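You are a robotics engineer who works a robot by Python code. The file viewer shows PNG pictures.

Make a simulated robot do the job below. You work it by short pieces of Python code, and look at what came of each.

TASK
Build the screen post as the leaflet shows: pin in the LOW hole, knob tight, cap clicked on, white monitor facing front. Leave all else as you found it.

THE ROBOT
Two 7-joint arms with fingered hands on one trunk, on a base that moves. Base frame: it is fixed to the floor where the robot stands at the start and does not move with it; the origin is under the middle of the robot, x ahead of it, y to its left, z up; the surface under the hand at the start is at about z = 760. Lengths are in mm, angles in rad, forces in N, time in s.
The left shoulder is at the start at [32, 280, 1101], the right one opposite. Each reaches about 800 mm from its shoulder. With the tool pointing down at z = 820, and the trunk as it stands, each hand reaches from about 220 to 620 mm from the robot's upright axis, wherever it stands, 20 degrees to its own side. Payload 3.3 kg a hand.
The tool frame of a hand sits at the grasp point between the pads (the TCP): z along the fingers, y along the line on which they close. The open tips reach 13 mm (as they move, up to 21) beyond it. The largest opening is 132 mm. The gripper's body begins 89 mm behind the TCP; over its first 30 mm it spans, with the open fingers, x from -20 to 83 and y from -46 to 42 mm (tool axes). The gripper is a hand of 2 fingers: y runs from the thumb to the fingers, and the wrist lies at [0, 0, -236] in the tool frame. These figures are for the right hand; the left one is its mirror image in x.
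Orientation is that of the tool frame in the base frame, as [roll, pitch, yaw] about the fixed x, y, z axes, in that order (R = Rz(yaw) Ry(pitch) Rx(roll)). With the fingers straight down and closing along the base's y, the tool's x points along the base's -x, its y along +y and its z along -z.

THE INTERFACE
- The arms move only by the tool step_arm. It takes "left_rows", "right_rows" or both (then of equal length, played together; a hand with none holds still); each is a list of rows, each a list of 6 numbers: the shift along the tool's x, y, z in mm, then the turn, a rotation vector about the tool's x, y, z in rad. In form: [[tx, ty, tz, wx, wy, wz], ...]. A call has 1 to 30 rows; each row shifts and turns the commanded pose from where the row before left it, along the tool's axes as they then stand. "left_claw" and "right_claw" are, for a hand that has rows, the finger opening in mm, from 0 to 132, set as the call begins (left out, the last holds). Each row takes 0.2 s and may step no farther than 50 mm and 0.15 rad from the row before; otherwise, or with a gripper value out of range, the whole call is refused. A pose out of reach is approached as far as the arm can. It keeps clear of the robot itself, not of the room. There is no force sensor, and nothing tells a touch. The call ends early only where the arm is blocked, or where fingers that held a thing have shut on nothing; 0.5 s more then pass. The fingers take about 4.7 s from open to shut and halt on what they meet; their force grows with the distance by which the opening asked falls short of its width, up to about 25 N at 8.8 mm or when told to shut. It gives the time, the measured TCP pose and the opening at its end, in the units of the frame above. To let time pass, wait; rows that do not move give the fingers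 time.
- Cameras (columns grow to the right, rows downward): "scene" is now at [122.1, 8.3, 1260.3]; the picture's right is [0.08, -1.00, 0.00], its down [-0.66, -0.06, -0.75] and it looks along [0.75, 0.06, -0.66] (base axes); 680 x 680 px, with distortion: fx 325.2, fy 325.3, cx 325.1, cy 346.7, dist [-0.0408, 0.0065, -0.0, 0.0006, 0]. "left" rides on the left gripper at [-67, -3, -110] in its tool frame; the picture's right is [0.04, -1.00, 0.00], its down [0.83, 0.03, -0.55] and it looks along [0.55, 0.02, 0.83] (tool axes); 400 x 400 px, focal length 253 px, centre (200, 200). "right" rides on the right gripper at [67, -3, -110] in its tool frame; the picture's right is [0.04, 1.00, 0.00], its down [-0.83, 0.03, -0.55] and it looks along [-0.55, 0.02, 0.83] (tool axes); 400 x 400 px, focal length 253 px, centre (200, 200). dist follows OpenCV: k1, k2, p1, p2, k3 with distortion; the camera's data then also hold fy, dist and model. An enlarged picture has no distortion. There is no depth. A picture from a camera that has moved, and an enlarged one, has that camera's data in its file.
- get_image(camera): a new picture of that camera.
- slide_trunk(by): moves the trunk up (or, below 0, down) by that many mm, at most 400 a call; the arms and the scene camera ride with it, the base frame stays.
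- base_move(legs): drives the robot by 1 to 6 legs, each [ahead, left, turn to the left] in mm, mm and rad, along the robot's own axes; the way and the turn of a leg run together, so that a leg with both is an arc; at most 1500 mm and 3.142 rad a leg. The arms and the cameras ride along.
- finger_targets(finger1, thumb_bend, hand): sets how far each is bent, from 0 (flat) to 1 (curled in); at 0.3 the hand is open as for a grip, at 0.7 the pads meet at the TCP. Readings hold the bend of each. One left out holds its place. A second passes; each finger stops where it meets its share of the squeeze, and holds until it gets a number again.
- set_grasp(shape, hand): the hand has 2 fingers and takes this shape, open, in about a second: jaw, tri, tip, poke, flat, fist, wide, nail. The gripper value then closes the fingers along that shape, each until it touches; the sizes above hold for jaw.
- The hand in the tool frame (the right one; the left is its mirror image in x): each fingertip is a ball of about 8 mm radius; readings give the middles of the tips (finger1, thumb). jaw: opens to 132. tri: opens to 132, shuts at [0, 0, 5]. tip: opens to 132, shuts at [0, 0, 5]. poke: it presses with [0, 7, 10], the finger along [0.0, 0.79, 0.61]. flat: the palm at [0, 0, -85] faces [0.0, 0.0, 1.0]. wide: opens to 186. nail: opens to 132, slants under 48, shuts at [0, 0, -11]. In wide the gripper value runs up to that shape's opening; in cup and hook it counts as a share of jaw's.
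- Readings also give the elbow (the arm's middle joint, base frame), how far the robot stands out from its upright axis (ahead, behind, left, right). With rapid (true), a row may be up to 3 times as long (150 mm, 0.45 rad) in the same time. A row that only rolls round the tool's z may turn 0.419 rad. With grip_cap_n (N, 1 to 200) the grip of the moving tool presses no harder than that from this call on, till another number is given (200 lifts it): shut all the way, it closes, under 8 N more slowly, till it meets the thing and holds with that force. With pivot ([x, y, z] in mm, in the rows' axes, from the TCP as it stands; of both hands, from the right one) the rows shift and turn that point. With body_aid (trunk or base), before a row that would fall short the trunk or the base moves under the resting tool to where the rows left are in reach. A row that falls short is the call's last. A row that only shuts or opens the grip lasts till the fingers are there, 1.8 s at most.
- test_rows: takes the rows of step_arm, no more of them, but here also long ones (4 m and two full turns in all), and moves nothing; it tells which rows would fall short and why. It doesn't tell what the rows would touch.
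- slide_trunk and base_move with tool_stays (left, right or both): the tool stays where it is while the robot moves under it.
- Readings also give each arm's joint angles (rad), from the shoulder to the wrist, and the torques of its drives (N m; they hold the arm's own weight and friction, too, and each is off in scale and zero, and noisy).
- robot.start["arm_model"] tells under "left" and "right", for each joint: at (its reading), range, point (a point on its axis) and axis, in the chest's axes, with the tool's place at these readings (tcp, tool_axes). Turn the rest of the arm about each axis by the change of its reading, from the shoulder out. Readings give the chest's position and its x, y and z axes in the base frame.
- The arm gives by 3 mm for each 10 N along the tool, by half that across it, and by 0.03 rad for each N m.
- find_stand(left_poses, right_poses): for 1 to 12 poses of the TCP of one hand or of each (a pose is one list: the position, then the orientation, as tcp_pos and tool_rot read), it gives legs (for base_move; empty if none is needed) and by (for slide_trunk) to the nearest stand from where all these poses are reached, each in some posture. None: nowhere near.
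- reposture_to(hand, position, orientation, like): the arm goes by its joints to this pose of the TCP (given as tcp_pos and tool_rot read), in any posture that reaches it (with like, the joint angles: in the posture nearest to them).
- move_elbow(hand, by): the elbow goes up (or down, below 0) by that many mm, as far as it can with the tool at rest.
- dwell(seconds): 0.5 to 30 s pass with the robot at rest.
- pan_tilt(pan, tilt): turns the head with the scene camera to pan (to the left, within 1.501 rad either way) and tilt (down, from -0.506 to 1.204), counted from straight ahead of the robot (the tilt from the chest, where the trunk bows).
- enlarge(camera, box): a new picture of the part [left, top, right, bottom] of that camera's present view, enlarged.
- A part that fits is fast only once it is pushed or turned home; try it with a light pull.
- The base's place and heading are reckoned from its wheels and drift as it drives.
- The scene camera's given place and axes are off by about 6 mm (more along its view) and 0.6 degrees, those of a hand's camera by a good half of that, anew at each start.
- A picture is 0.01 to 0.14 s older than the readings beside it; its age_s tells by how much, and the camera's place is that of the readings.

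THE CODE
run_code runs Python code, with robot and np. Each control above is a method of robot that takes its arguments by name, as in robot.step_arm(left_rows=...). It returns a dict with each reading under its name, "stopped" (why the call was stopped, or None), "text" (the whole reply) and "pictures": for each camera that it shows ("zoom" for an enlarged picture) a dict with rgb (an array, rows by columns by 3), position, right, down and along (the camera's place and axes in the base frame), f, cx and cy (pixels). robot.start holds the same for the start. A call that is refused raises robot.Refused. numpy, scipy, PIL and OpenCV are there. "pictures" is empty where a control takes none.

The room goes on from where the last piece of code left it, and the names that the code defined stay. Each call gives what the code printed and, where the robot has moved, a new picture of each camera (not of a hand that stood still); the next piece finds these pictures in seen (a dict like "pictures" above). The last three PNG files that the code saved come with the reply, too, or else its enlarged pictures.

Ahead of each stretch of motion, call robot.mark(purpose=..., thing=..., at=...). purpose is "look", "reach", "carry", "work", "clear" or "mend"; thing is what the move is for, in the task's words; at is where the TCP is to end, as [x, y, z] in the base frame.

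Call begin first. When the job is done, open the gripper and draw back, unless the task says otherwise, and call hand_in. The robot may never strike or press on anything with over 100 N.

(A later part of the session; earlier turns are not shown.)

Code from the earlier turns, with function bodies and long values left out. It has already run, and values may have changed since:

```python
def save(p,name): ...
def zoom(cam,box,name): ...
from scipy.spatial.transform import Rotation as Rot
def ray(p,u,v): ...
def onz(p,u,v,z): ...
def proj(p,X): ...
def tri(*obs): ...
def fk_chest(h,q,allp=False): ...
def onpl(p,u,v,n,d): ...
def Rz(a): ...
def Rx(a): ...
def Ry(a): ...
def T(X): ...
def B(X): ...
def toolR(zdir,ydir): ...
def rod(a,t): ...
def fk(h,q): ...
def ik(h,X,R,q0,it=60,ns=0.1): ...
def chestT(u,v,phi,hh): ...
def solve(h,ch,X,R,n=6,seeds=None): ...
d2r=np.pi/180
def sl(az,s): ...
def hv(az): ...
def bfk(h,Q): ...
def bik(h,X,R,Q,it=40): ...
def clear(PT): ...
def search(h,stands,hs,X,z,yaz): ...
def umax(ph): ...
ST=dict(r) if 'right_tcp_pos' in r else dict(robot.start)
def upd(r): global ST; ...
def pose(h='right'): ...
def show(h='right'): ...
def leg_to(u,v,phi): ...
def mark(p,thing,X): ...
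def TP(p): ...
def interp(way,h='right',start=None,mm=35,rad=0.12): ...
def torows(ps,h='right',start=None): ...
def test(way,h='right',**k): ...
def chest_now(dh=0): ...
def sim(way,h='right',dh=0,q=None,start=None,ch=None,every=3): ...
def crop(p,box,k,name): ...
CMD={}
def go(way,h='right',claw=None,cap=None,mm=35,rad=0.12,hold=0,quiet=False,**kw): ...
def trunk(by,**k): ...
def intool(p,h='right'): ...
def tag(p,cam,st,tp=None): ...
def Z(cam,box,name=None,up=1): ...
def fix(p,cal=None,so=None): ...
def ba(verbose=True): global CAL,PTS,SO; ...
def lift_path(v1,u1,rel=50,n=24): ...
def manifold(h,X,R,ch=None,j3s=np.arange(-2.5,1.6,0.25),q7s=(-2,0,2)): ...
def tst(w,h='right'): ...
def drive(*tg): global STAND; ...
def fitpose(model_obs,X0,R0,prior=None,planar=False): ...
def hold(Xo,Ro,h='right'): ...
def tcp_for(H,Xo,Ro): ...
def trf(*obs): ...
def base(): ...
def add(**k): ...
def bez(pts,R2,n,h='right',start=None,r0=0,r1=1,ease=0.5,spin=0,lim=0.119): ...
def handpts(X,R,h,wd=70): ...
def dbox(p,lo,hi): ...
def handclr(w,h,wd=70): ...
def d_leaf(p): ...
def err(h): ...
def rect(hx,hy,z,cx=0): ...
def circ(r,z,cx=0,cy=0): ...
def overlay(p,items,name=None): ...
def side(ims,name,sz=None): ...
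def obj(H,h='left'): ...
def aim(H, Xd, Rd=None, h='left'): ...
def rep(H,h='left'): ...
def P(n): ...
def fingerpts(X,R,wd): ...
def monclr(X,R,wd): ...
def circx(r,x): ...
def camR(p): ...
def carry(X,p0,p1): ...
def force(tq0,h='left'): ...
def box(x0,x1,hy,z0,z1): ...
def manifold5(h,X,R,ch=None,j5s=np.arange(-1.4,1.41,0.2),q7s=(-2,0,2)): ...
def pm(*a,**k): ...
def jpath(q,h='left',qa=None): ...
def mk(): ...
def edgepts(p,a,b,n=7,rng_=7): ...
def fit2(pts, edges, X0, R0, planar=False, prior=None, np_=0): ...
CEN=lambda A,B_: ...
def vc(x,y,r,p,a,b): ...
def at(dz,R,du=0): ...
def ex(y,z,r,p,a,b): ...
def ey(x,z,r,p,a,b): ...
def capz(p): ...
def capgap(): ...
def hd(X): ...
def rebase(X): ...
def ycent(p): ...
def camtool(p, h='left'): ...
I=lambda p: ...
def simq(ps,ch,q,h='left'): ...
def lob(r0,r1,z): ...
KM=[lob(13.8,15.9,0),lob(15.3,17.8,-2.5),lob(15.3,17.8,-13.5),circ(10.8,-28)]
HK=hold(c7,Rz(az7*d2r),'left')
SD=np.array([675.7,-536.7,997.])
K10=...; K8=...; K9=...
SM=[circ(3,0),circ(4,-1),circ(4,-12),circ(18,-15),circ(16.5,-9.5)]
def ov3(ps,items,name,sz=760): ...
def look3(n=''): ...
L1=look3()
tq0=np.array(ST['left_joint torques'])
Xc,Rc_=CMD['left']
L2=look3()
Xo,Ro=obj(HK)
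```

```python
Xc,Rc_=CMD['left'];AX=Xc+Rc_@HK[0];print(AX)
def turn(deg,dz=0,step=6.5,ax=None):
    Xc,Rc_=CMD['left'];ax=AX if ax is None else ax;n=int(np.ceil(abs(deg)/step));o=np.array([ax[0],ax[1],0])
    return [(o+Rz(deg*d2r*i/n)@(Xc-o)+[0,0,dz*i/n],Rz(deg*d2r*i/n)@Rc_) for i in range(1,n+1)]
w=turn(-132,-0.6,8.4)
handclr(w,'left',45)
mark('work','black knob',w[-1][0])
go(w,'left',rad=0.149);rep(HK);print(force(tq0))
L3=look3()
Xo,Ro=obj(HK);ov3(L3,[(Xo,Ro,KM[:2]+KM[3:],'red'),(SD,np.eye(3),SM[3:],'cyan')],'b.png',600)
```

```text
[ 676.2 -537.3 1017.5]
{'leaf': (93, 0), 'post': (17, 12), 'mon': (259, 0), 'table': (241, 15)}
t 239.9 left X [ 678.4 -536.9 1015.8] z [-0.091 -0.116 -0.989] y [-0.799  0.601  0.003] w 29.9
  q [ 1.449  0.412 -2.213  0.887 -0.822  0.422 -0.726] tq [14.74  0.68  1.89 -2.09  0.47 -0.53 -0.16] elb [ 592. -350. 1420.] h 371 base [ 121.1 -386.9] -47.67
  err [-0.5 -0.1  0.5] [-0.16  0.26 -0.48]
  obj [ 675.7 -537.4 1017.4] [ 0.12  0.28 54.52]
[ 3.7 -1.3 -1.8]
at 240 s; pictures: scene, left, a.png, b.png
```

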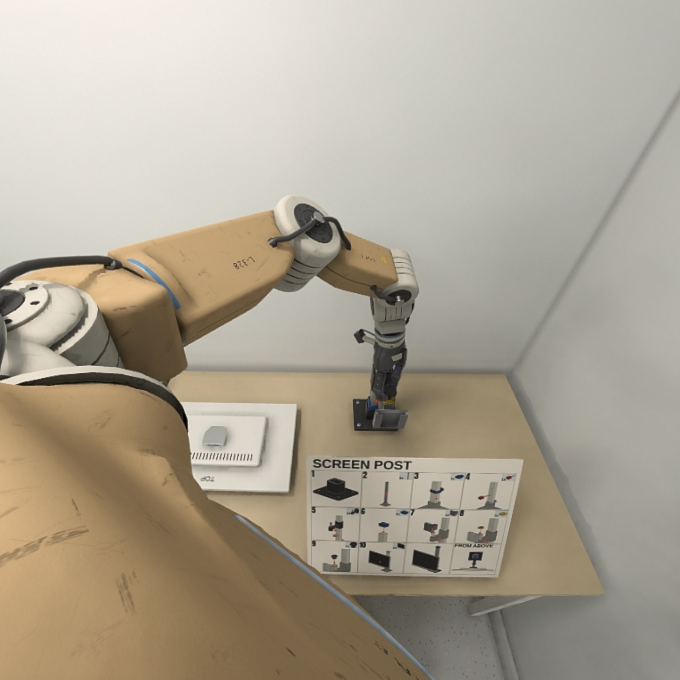

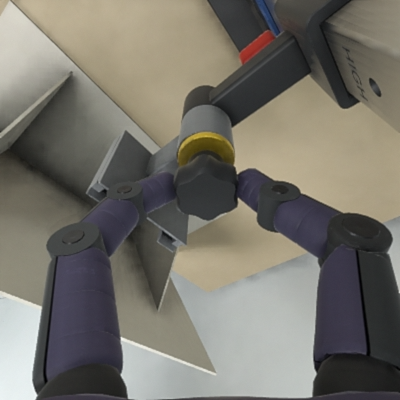

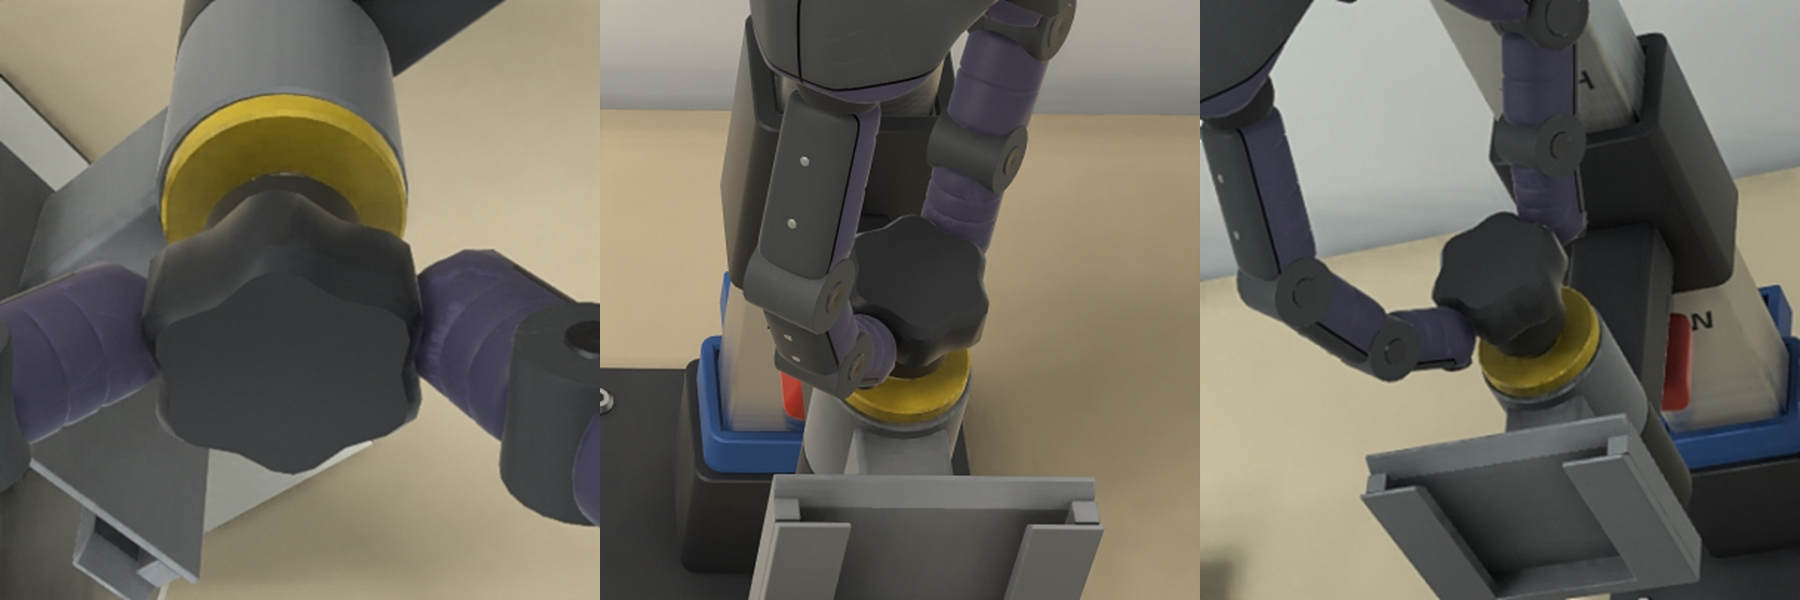

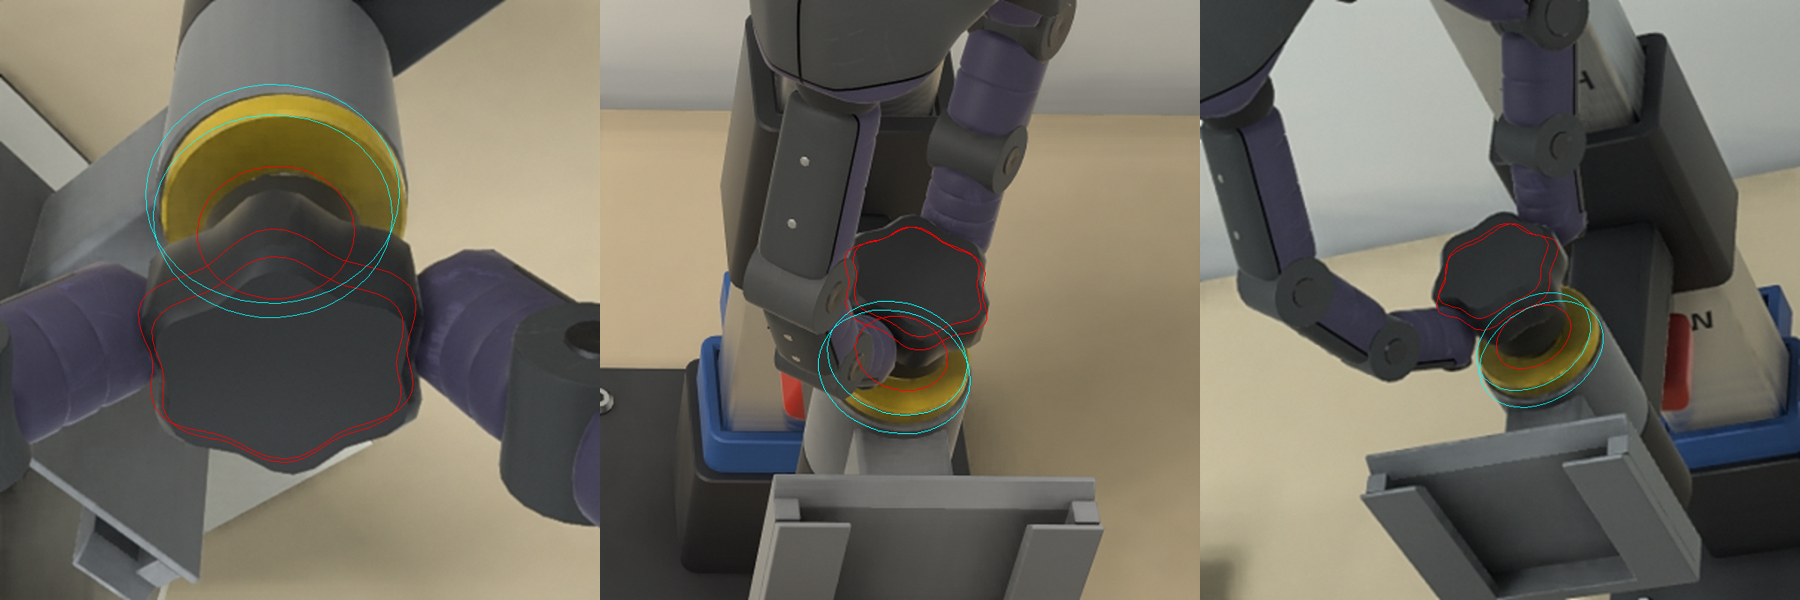

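```python
Rv=lambda camaz:toolR([0,0,-1],hv(camaz+90))
def roll(deg,dz=0,step=20,claw=None,cap=None):
    Xc,Rc_=CMD['left'];n=int(np.ceil(abs(deg)/step))
    k={'left_rows':[[0,0,float(-dz/n),0,0,float(-deg*d2r/n)]]*n}
    if claw is not None:k['left_claw']=claw
    r=upd(robot.step_arm(**k))
    if r['stopped']: CMD['left']=None;print(r['text'][:500]);show('left');return r
    CMD['left']=(Xc+[0,0,dz],Rz(deg*d2r)@Rc_);X,R=pose('left');show('left')
    print('  err',(X-CMD['left'][0]).round(1),(Rot.from_matrix(R@CMD['left'][1].T).as_rotvec()/d2r).round(2));return r
Xc,Rc_=CMD['left']
XV=np.array([676.0,-536.9,1018.5])
mark('work','black knob',XV)
go([(Xc,Rc_)],'left',claw=46,quiet=True)
go([(XV,Rv(75))],'left',rad=0.14,quiet=True)
roll(160)
L4=look3()
```

```text
err [ 0.9 -1.6 -0.1] [-0.15  0.18 -0.24]
  err [ 1.8 -0.3  0.1] [ 0.01  0.03 -0.14]
t 244.4 left X [ 676.9 -538.3 1018.8] z [ 0.001  0.    -1.   ] y [ 0.819 -0.574  0.001] w 47.1
  q [ 1.213  0.29  -1.304  0.473 -1.323 -0.291  1.887] tq [16.    1.09  1.74  1.7   0.12  0.1  -0.11] elb [ 562. -374. 1378.] h 370 base [ 121.1 -386.9] -47.67
  err [ 0.9 -1.4  0.3] [ 0.03 -0.06 -0.05]
at 244 s; pictures: scene, left, a.png
```

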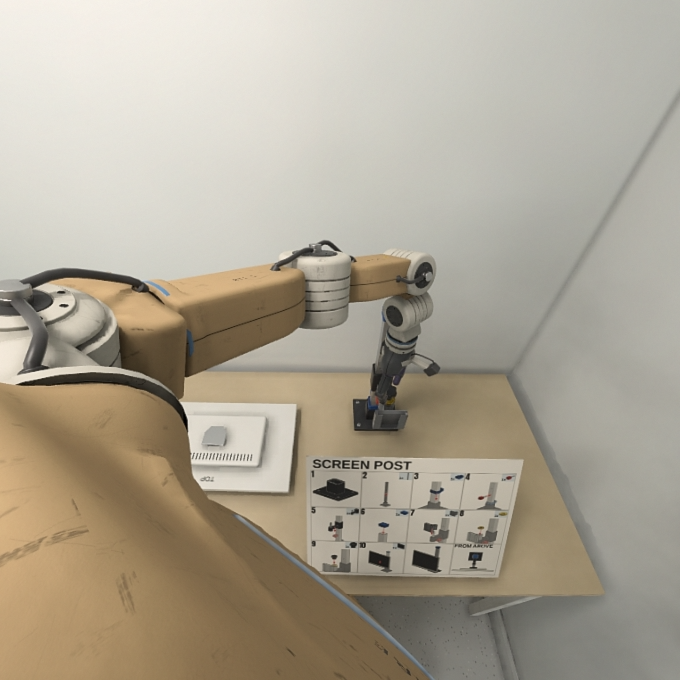

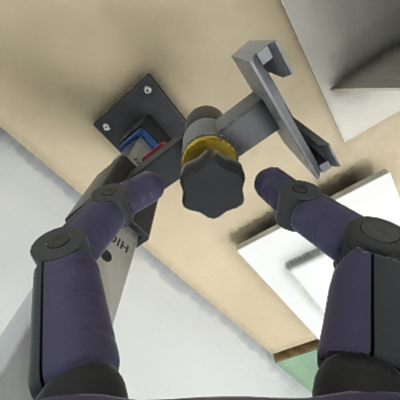

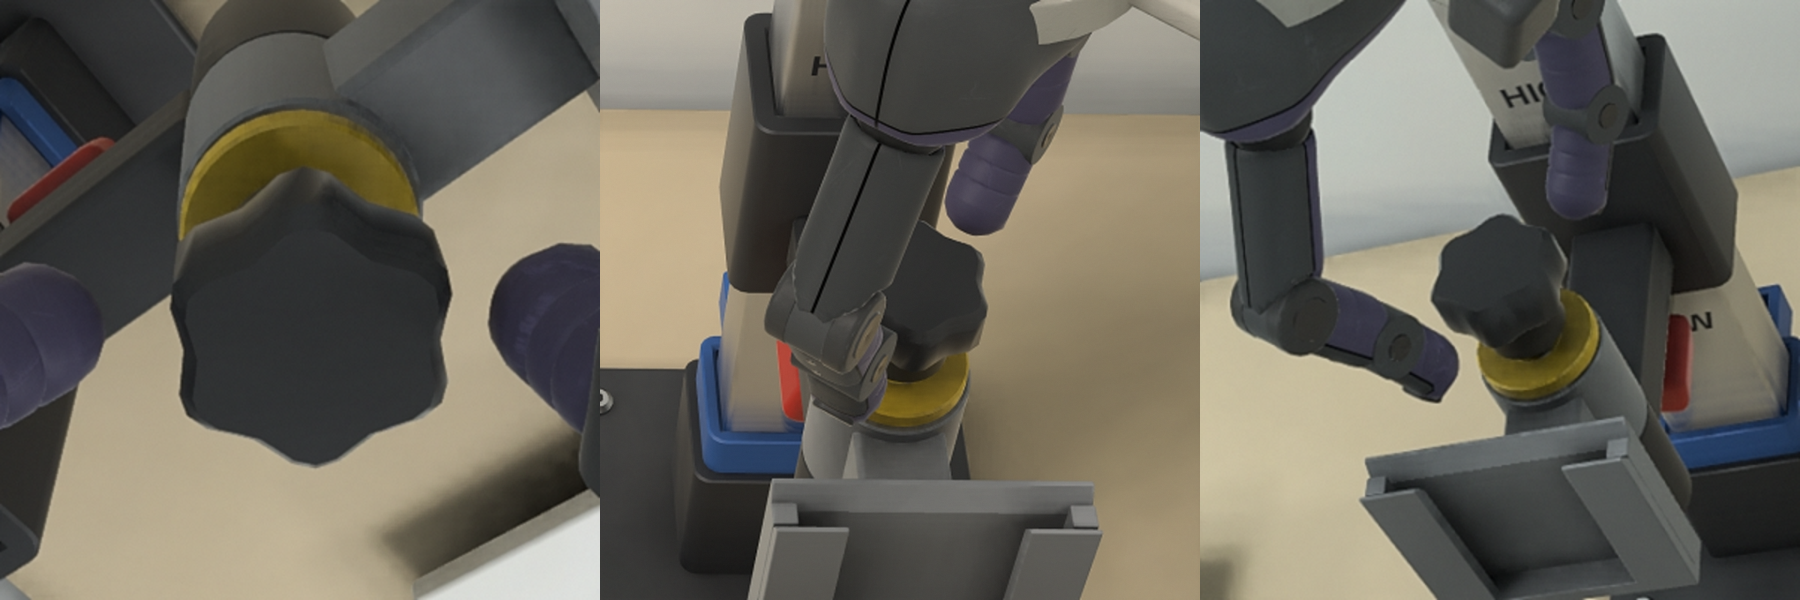

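```python
XV=XV+[-0.8,0.6,0]
go([(XV,Rv(235))],'left',claw=0,hold=1)
tq1=np.array(ST['left_joint torques'])
L5=look3()
roll(-180,-0.8,15);print(force(tq1))
L6=look3()
side([I(L5[2]),I(L6[2])],'b.png')
```

```text
t 245.3 left X [ 676.5 -538.5 1018.8] z [ 0.     0.001 -1.   ] y [ 0.819 -0.574 -0.001] w 31.5
  q [ 1.215  0.284 -1.306  0.463 -1.323 -0.288  1.883] tq [15.07  1.2   2.41  2.01 -0.19 -0.01 -0.06] elb [ 566. -376. 1377.] h 370 base [ 121.1 -386.9] -47.67
  err [ 1.3 -2.2  0.3] [ 0.07 -0.01 -0.05]
t 248.8 left X [ 675.5 -537.3 1017.2] z [ 0.004 -0.002 -1.   ] y [-0.816  0.578 -0.005] w 29.7
  q [ 1.449  0.311 -2.196  0.855 -0.965  0.311 -0.672] tq [17.22  0.22  3.04 -0.99 -0.05  0.24 -0.07] elb [ 579. -375. 1423.] h 371 base [ 121.1 -386.9] -47.67
  err [ 0.3 -1.  -0.5] [-0.1  -0.25 -0.31]
[ 0.6 -0.4  7.1]
at 249 s; pictures: scene, left, a.png, b.png
```

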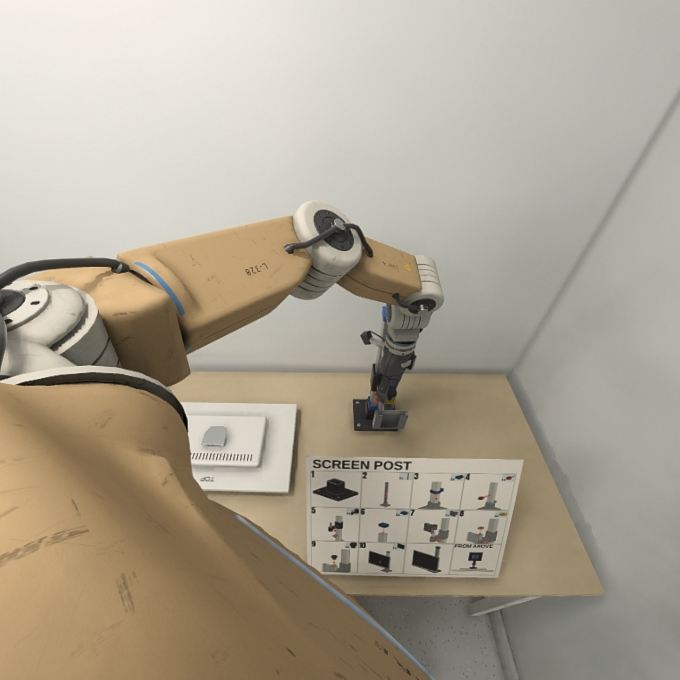

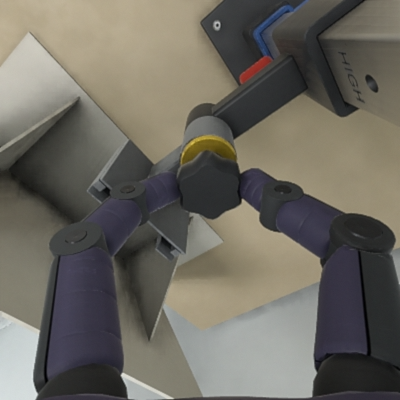

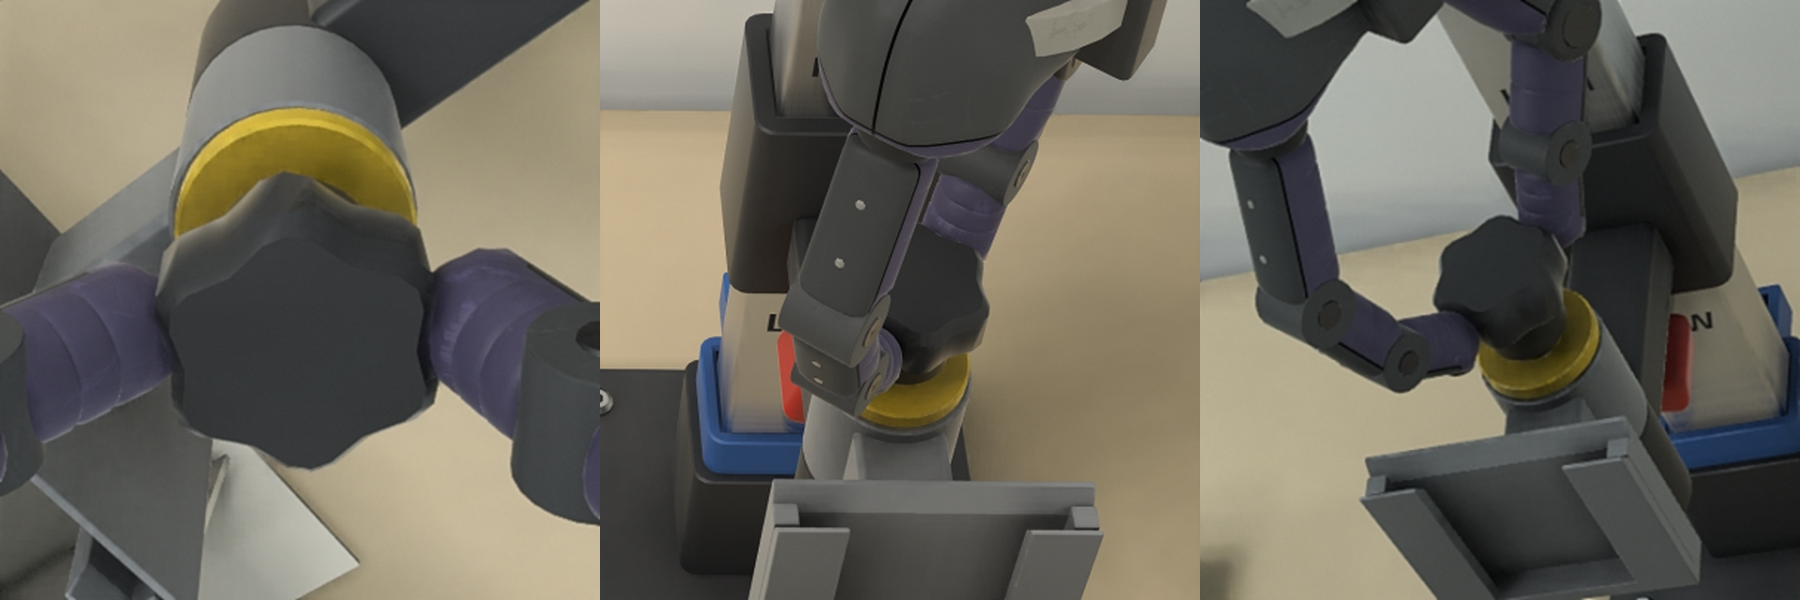

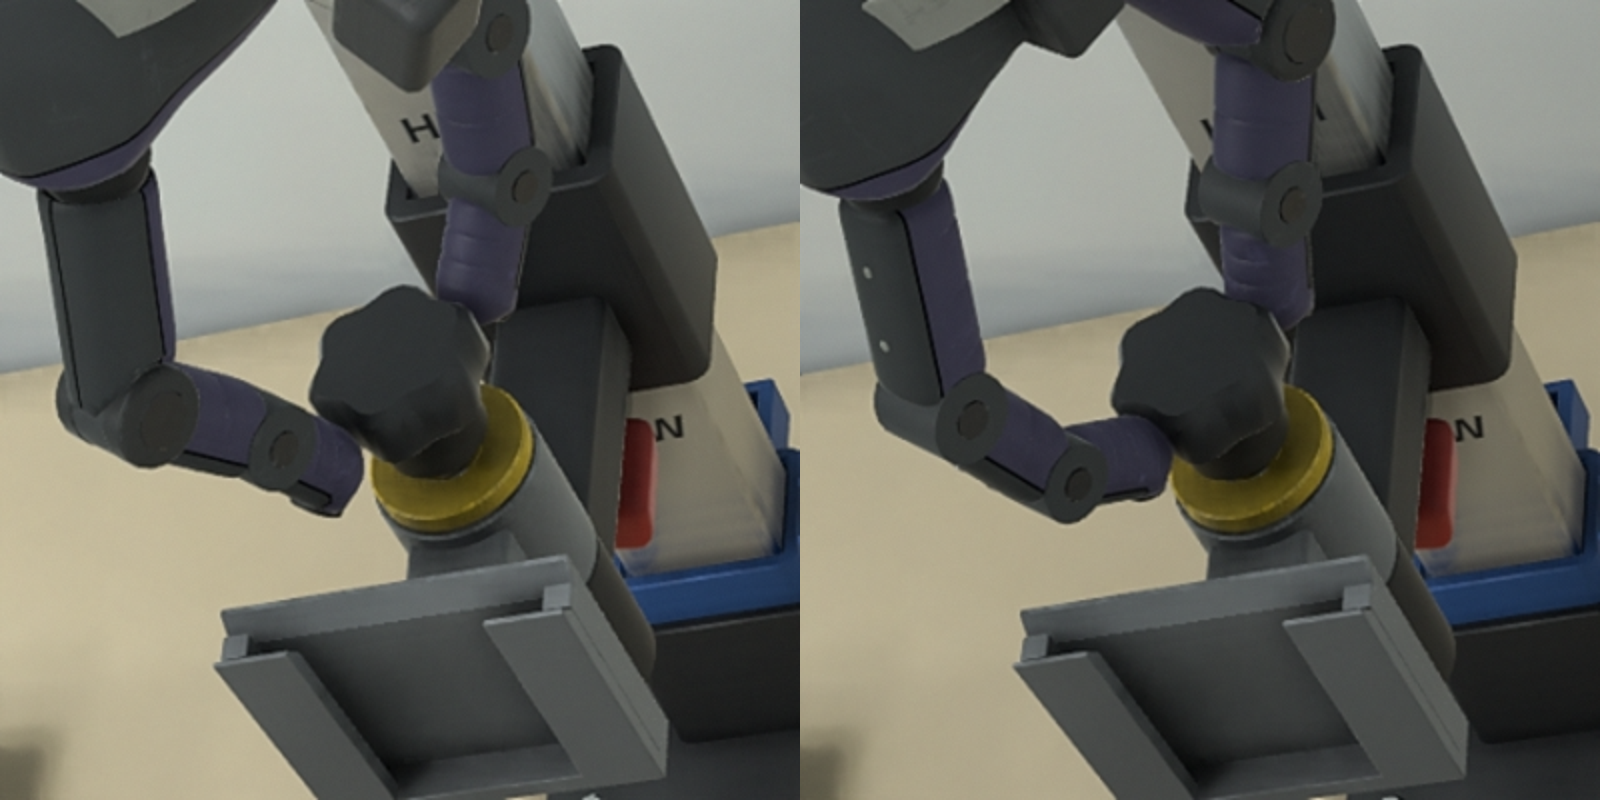

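```python
G1=Z('right',[186,152,216,182],'a.png',2)
G2=Z('scene',[374,380,404,410],'b.png')
it=[(SD,np.eye(3),[circ(16.5,-9.5),circ(18,-15)],'cyan'),(np.array([SD[0],SD[1],1020.]),Rz(57*d2r),KM[:1]+KM[3:],'red')]
side([I(G1),overlay(G1,it)],'a.png');side([I(G2),overlay(G2,it)],'b.png')
```

```text
at 249 s; pictures: a.png, b.png
```

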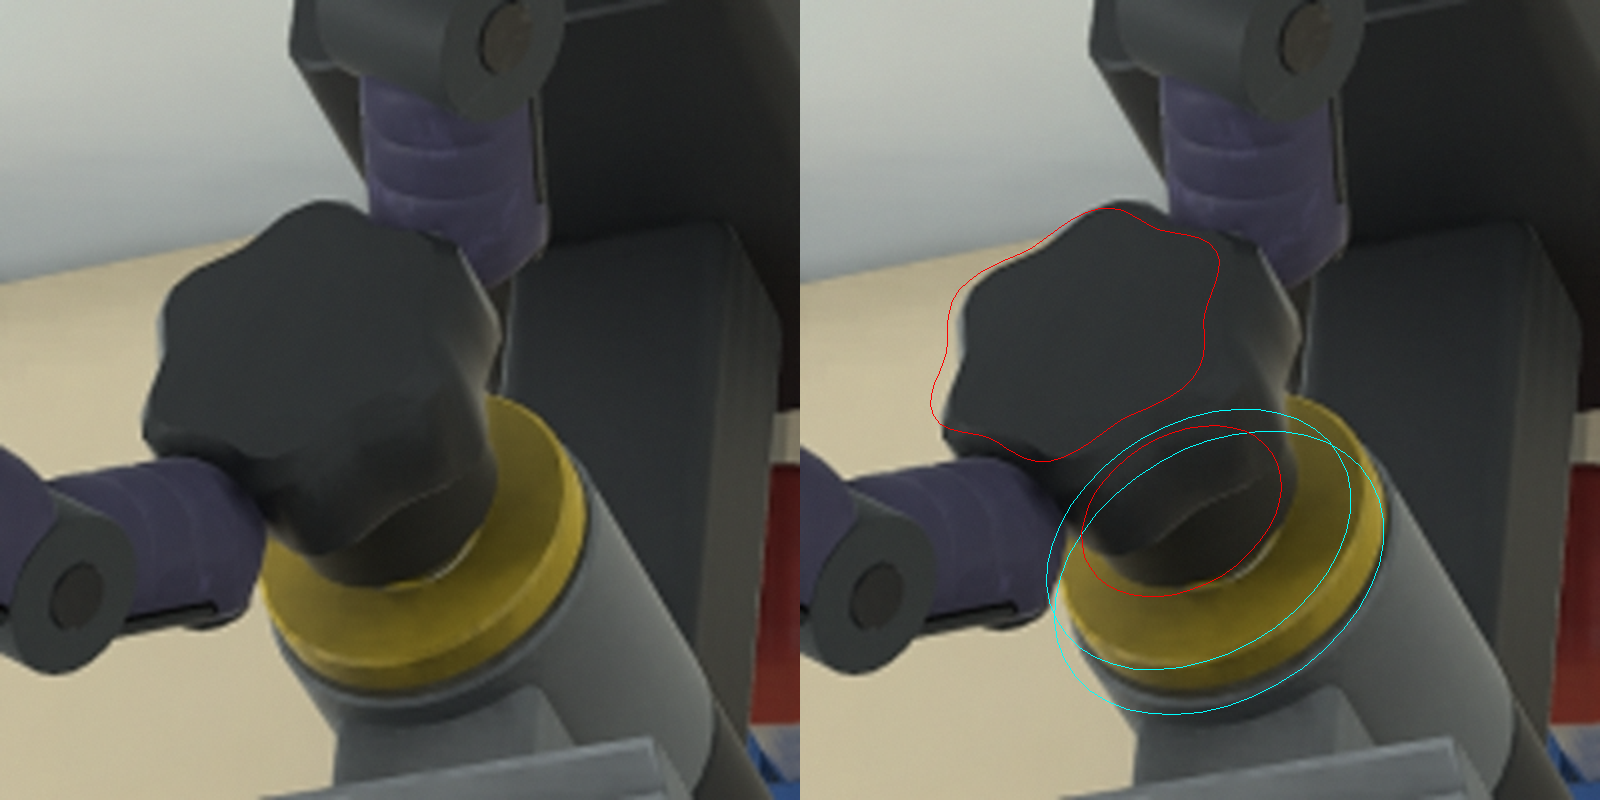

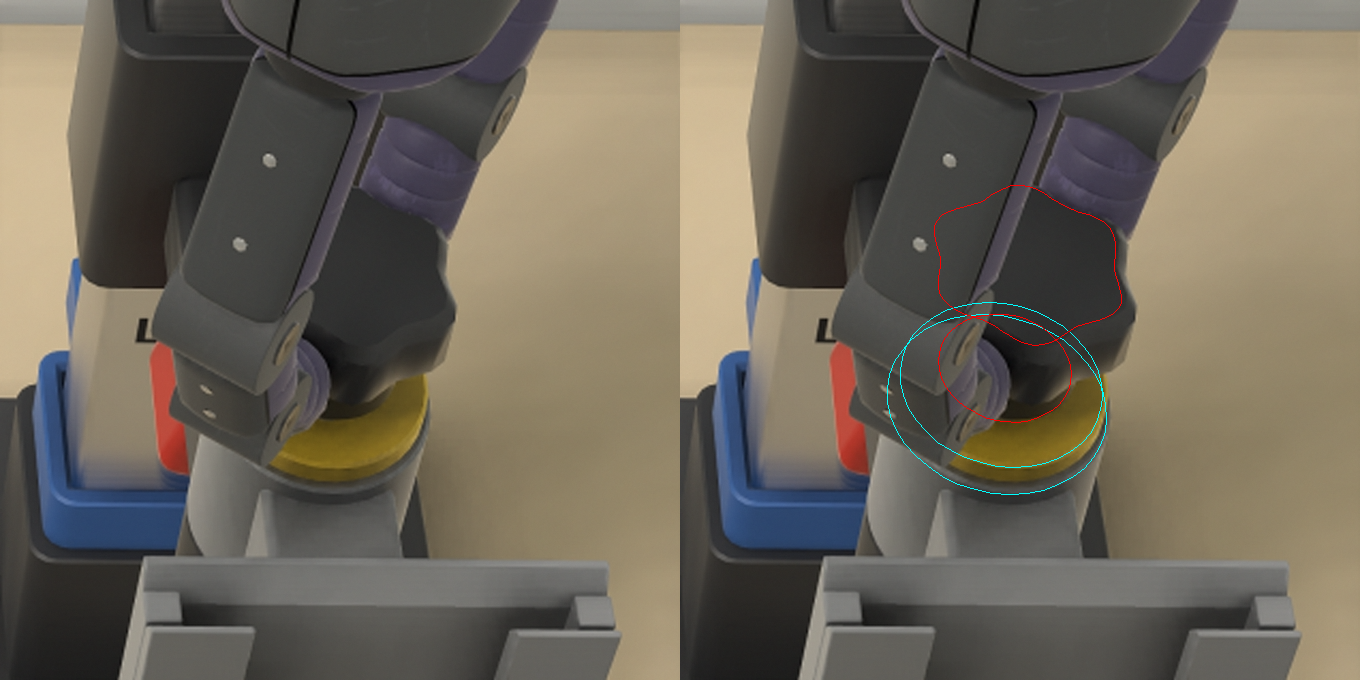

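```python
print(robot.test_rows(left_rows=[[0,0,0,0,0,-20*d2r]]*12+[[0,0,0.05,0,0,15*d2r]]*16)['text'][:400])
Xc,Rc_=CMD['left']
w=[(Xc,Rz(a*d2r)@Rc_) for a in range(0,241,6)];handclr(w,'left',46);q=sim(w,'left',every=8)
```

```text
every row is in reach
left fingertips at the last pose, as now bent (base frame): [[759.0, -364.0, 1011.0], [799.0, -380.0, 1012.0]]
{'leaf': (105, 6), 'post': (20, 6), 'mon': (260, 21), 'table': (243, 0)}
0 [ 675. -536. 1018.] [ 1.38  0.29 -2.03  0.71 -1.08  0.25 -0.83] e0.0 elb [ 571. -380. 1405.] clr 188
8 [ 675. -536. 1018.] [ 1.3   0.28 -1.75  0.57 -1.22  0.07 -0.19] e0.0 elb [ 565. -382. 1391.] clr 188
16 [ 675. -536. 1018.] [ 1.3   0.28 -1.74  0.56 -1.22  0.06  0.64] e0.0 elb [ 565. -382. 1391.] clr 188
24 [ 675. -536. 1018.] [ 1.29  0.28 -1.71  0.55 -1.23  0.04  1.46] e0.0 elb [ 564. -382. 1390.] clr 188
32 [ 675. -536. 1018.] [ 1.25  0.26 -1.48  0.44 -1.29 -0.13  2.15] e0.0 elb [ 560. -385. 1383.] clr 188
40 [ 675. -536. 1018.] [ 0.96  0.25 -0.29  0.51 -1.25 -1.17  2.46] e0.0 elb [ 555. -354. 1332.] clr 188
at 249 s; pictures: scene
```

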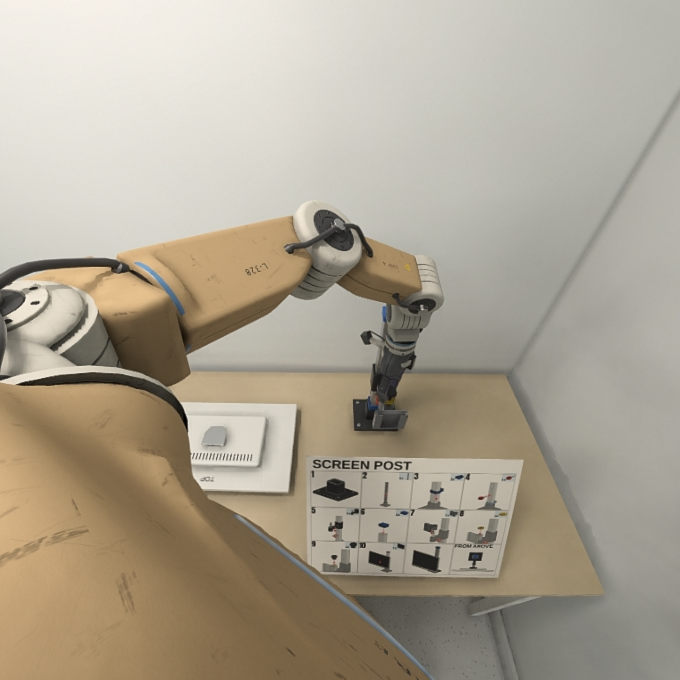

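```python
def grip(c):
    r=upd(robot.step_arm(left_rows=[[0.]*6],left_claw=c));return r
grip(45);roll(242,0,22)
grip(0);show('left');Ga=Z('right',[186,152,216,182],'a.png',2);La=Z('left',[140,110,280,250],'b.png',2)
roll(-242,-0.8,17)
Gb=Z('right',[186,152,216,182],'a.png',2);Lb=Z('left',[140,110,280,250],'b.png',2)
side([I(G1),I(Gb)],'a.png');side([I(La),I(Lb)],'b.png',600)
```

```text
t 252.7 left X [ 674.8 -537.7 1015.8] z [-0.004 -0.002 -1.   ] y [ 0.892  0.452 -0.005] w 44.8
  q [ 1.143  0.291 -0.993  0.445 -1.346 -0.553  2.836] tq [15.53  1.29  2.21  2.66  0.02 -0.06 -0.03] elb [ 562. -371. 1370.] h 371 base [ 121.1 -386.9] -47.67
  err [-0.4 -1.4 -1.9] [-0.12  0.23 -0.12]
t 254.6 left X [ 676.8 -537.1 1015.9] z [-0.001 -0.003 -1.   ] y [ 0.894  0.448 -0.003] w 29.9
  q [ 1.136  0.302 -0.99   0.475 -1.354 -0.56   2.852] tq [16.36  1.1   3.03  3.31 -0.38  0.25  0.  ] elb [ 566. -366. 1364.] h 371 base [ 121.1 -387. ] -47.67
t 257.9 left X [ 676.1 -536.1 1016.3] z [ 0.005  0.001 -1.   ] y [-0.817  0.576 -0.004] w 29.9
  q [ 1.428  0.321 -2.129  0.843 -1.009  0.269 -0.714] tq [16.25 -0.73  3.33  0.13 -0.27  0.93 -0.18] elb [ 579. -370. 1417.] h 371 base [ 121.1 -387. ] -47.67
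  err [ 0.9  0.2 -0.6] [ 0.07 -0.3  -0.19]
at 258 s; pictures: scene, a.png, b.png
```

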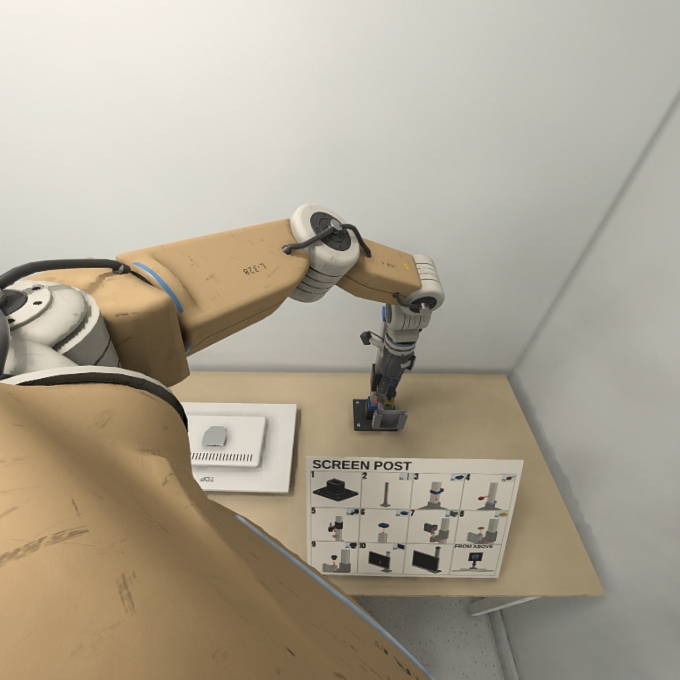

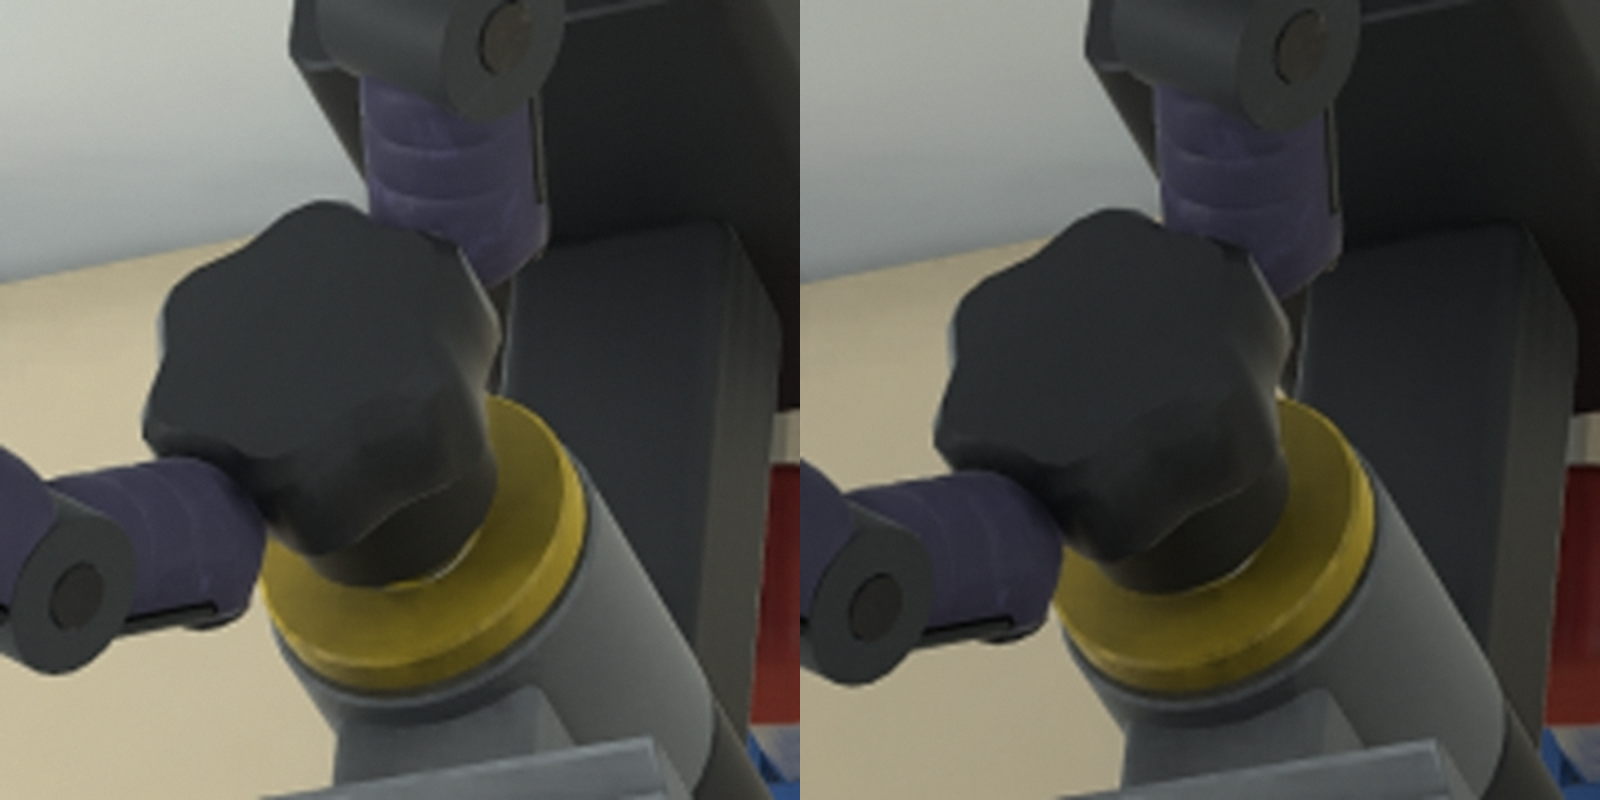

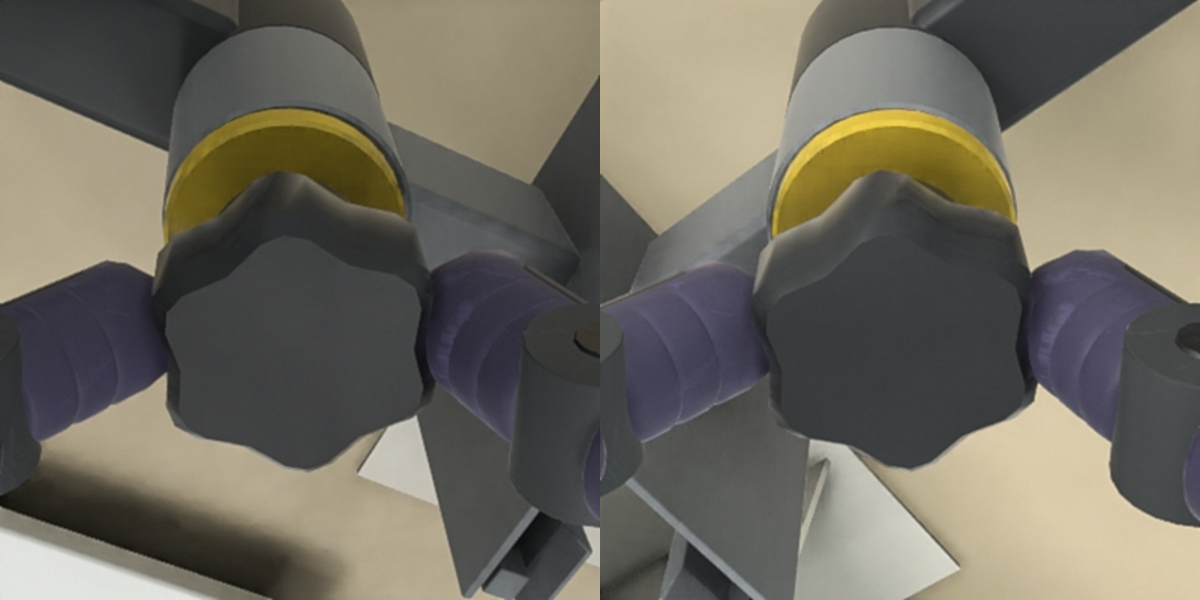

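```python
def stroke(deg=242,back=242,dz=-0.85,step=17):
    grip(44);roll(back,0,22);grip(0);return roll(-deg,dz,step)
stroke()
Gc=Z('right',[186,152,216,182],'a.png',2);Lc=Z('left',[140,110,280,250],'b.png',2);Sc=Z('scene',[358,375,418,435],'c.png')
side([I(Gb),I(Gc)],'a.png');side([I(Lc),I(Sc)],'b.png',680);import os;os.remove('c.png')
```

```text
t 263.0 left X [ 676.5 -538.  1016.4] z [-0.005 -0.    -1.   ] y [ 0.892  0.451 -0.005] w 42.4
  q [ 1.159  0.288 -1.058  0.442 -1.344 -0.499  2.862] tq [15.46  1.07  2.07  2.37  0.08  0.03 -0.08] elb [ 564. -369. 1369.] h 371 base [ 121.1 -387. ] -47.67
  err [ 1.3 -1.7 -0.5] [-0.02  0.29 -0.17]
t 267.8 left X [ 676.8 -536.2 1015. ] z [ 0.003 -0.008 -1.   ] y [-0.817  0.576 -0.007] w 28.4
  q [ 1.426  0.321 -2.145  0.838 -0.99   0.283 -0.71 ] tq [14.29 -0.88  2.69  0.61 -0.63  1.28 -0.06] elb [ 575. -372. 1416.] h 370 base [ 121.1 -387. ] -47.67
  err [ 1.6  0.1 -1.1] [-0.45 -0.14 -0.19]
at 268 s; pictures: scene, a.png, b.png
```

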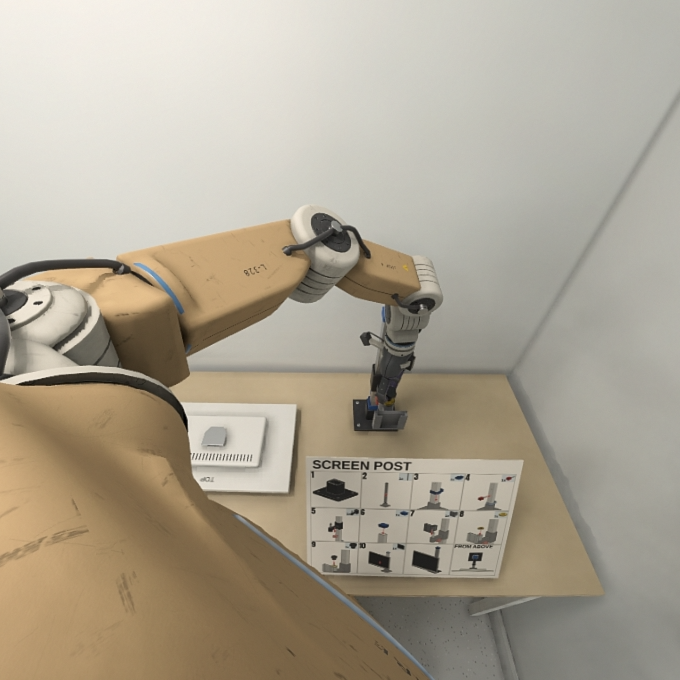

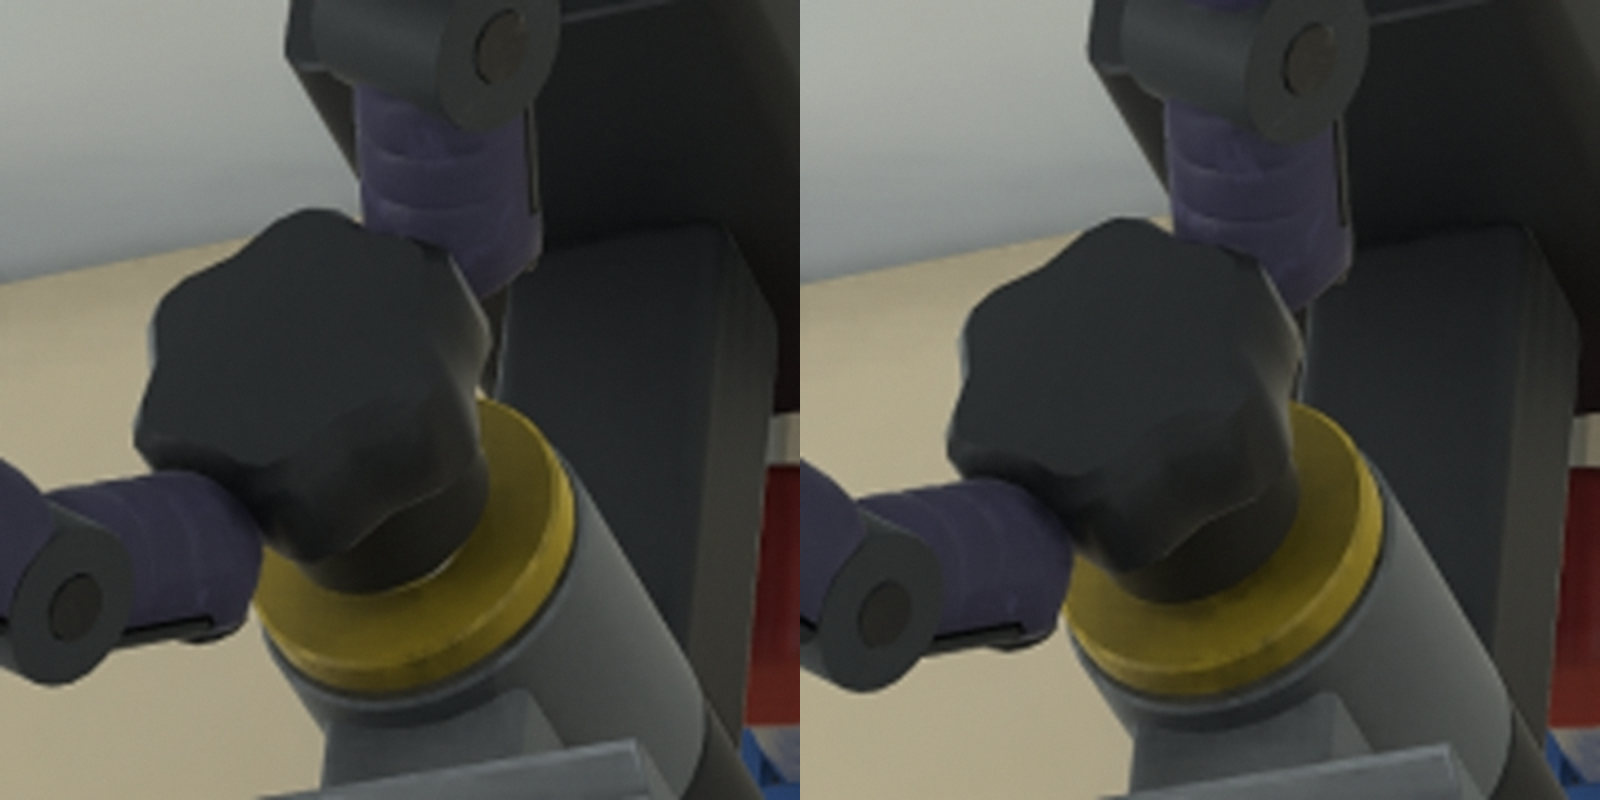

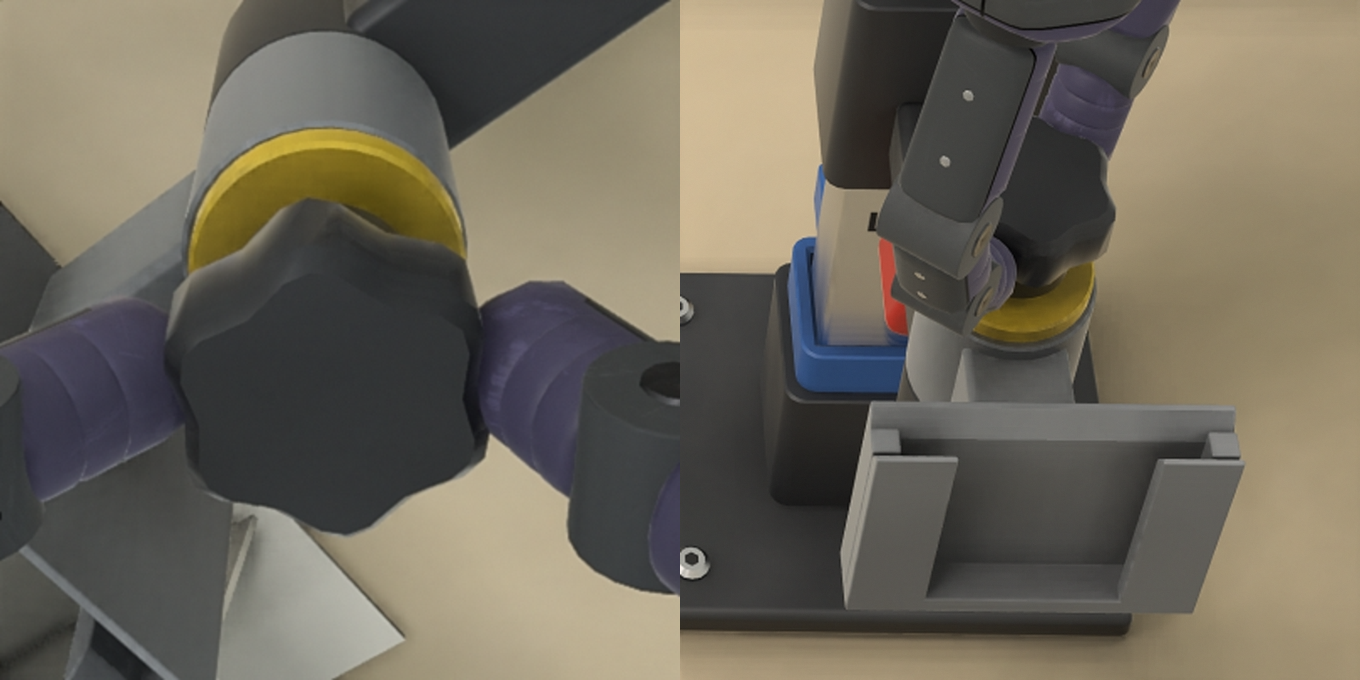

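```python
def kl(prev):
    G=Z('right',[186,152,216,182],'a.png',2);L_=Z('left',[140,110,280,250],'b.png',2);S_=Z('scene',[358,375,418,435],'c.png')
    side([I(prev),I(G)],'a.png',680);side([I(L_),I(S_)],'b.png',680);os.remove('c.png');return G,L_,S_
stroke()
Gd,Ld,Sd=kl(Gc)
```

```text
t 272.9 left X [ 676.8 -536.6 1013.4] z [-0.    -0.001 -1.   ] y [ 0.891  0.453 -0.001] w 43.9
  q [ 1.136  0.284 -0.97   0.419 -1.328 -0.571  2.805] tq [15.37  1.16  1.88  2.75 -0.01 -0.04 -0.02] elb [ 561. -367. 1367.] h 372 base [ 121.1 -387. ] -47.67
  err [ 1.6 -0.3 -2.7] [-0.07  0.   -0.06]
t 277.7 left X [ 675.3 -537.4 1012.2] z [ 0.006 -0.005 -1.   ] y [-0.817  0.576 -0.008] w 30.1
  q [ 1.431  0.319 -2.166  0.85  -0.972  0.286 -0.691] tq [15.25 -0.17  3.08  0.17 -0.24  0.71 -0.11] elb [ 577. -374. 1420.] h 370 base [ 121.1 -387. ] -47.67
  err [ 0.1 -1.1 -3. ] [-0.3  -0.32 -0.19]
at 278 s; pictures: scene, a.png, b.png
```

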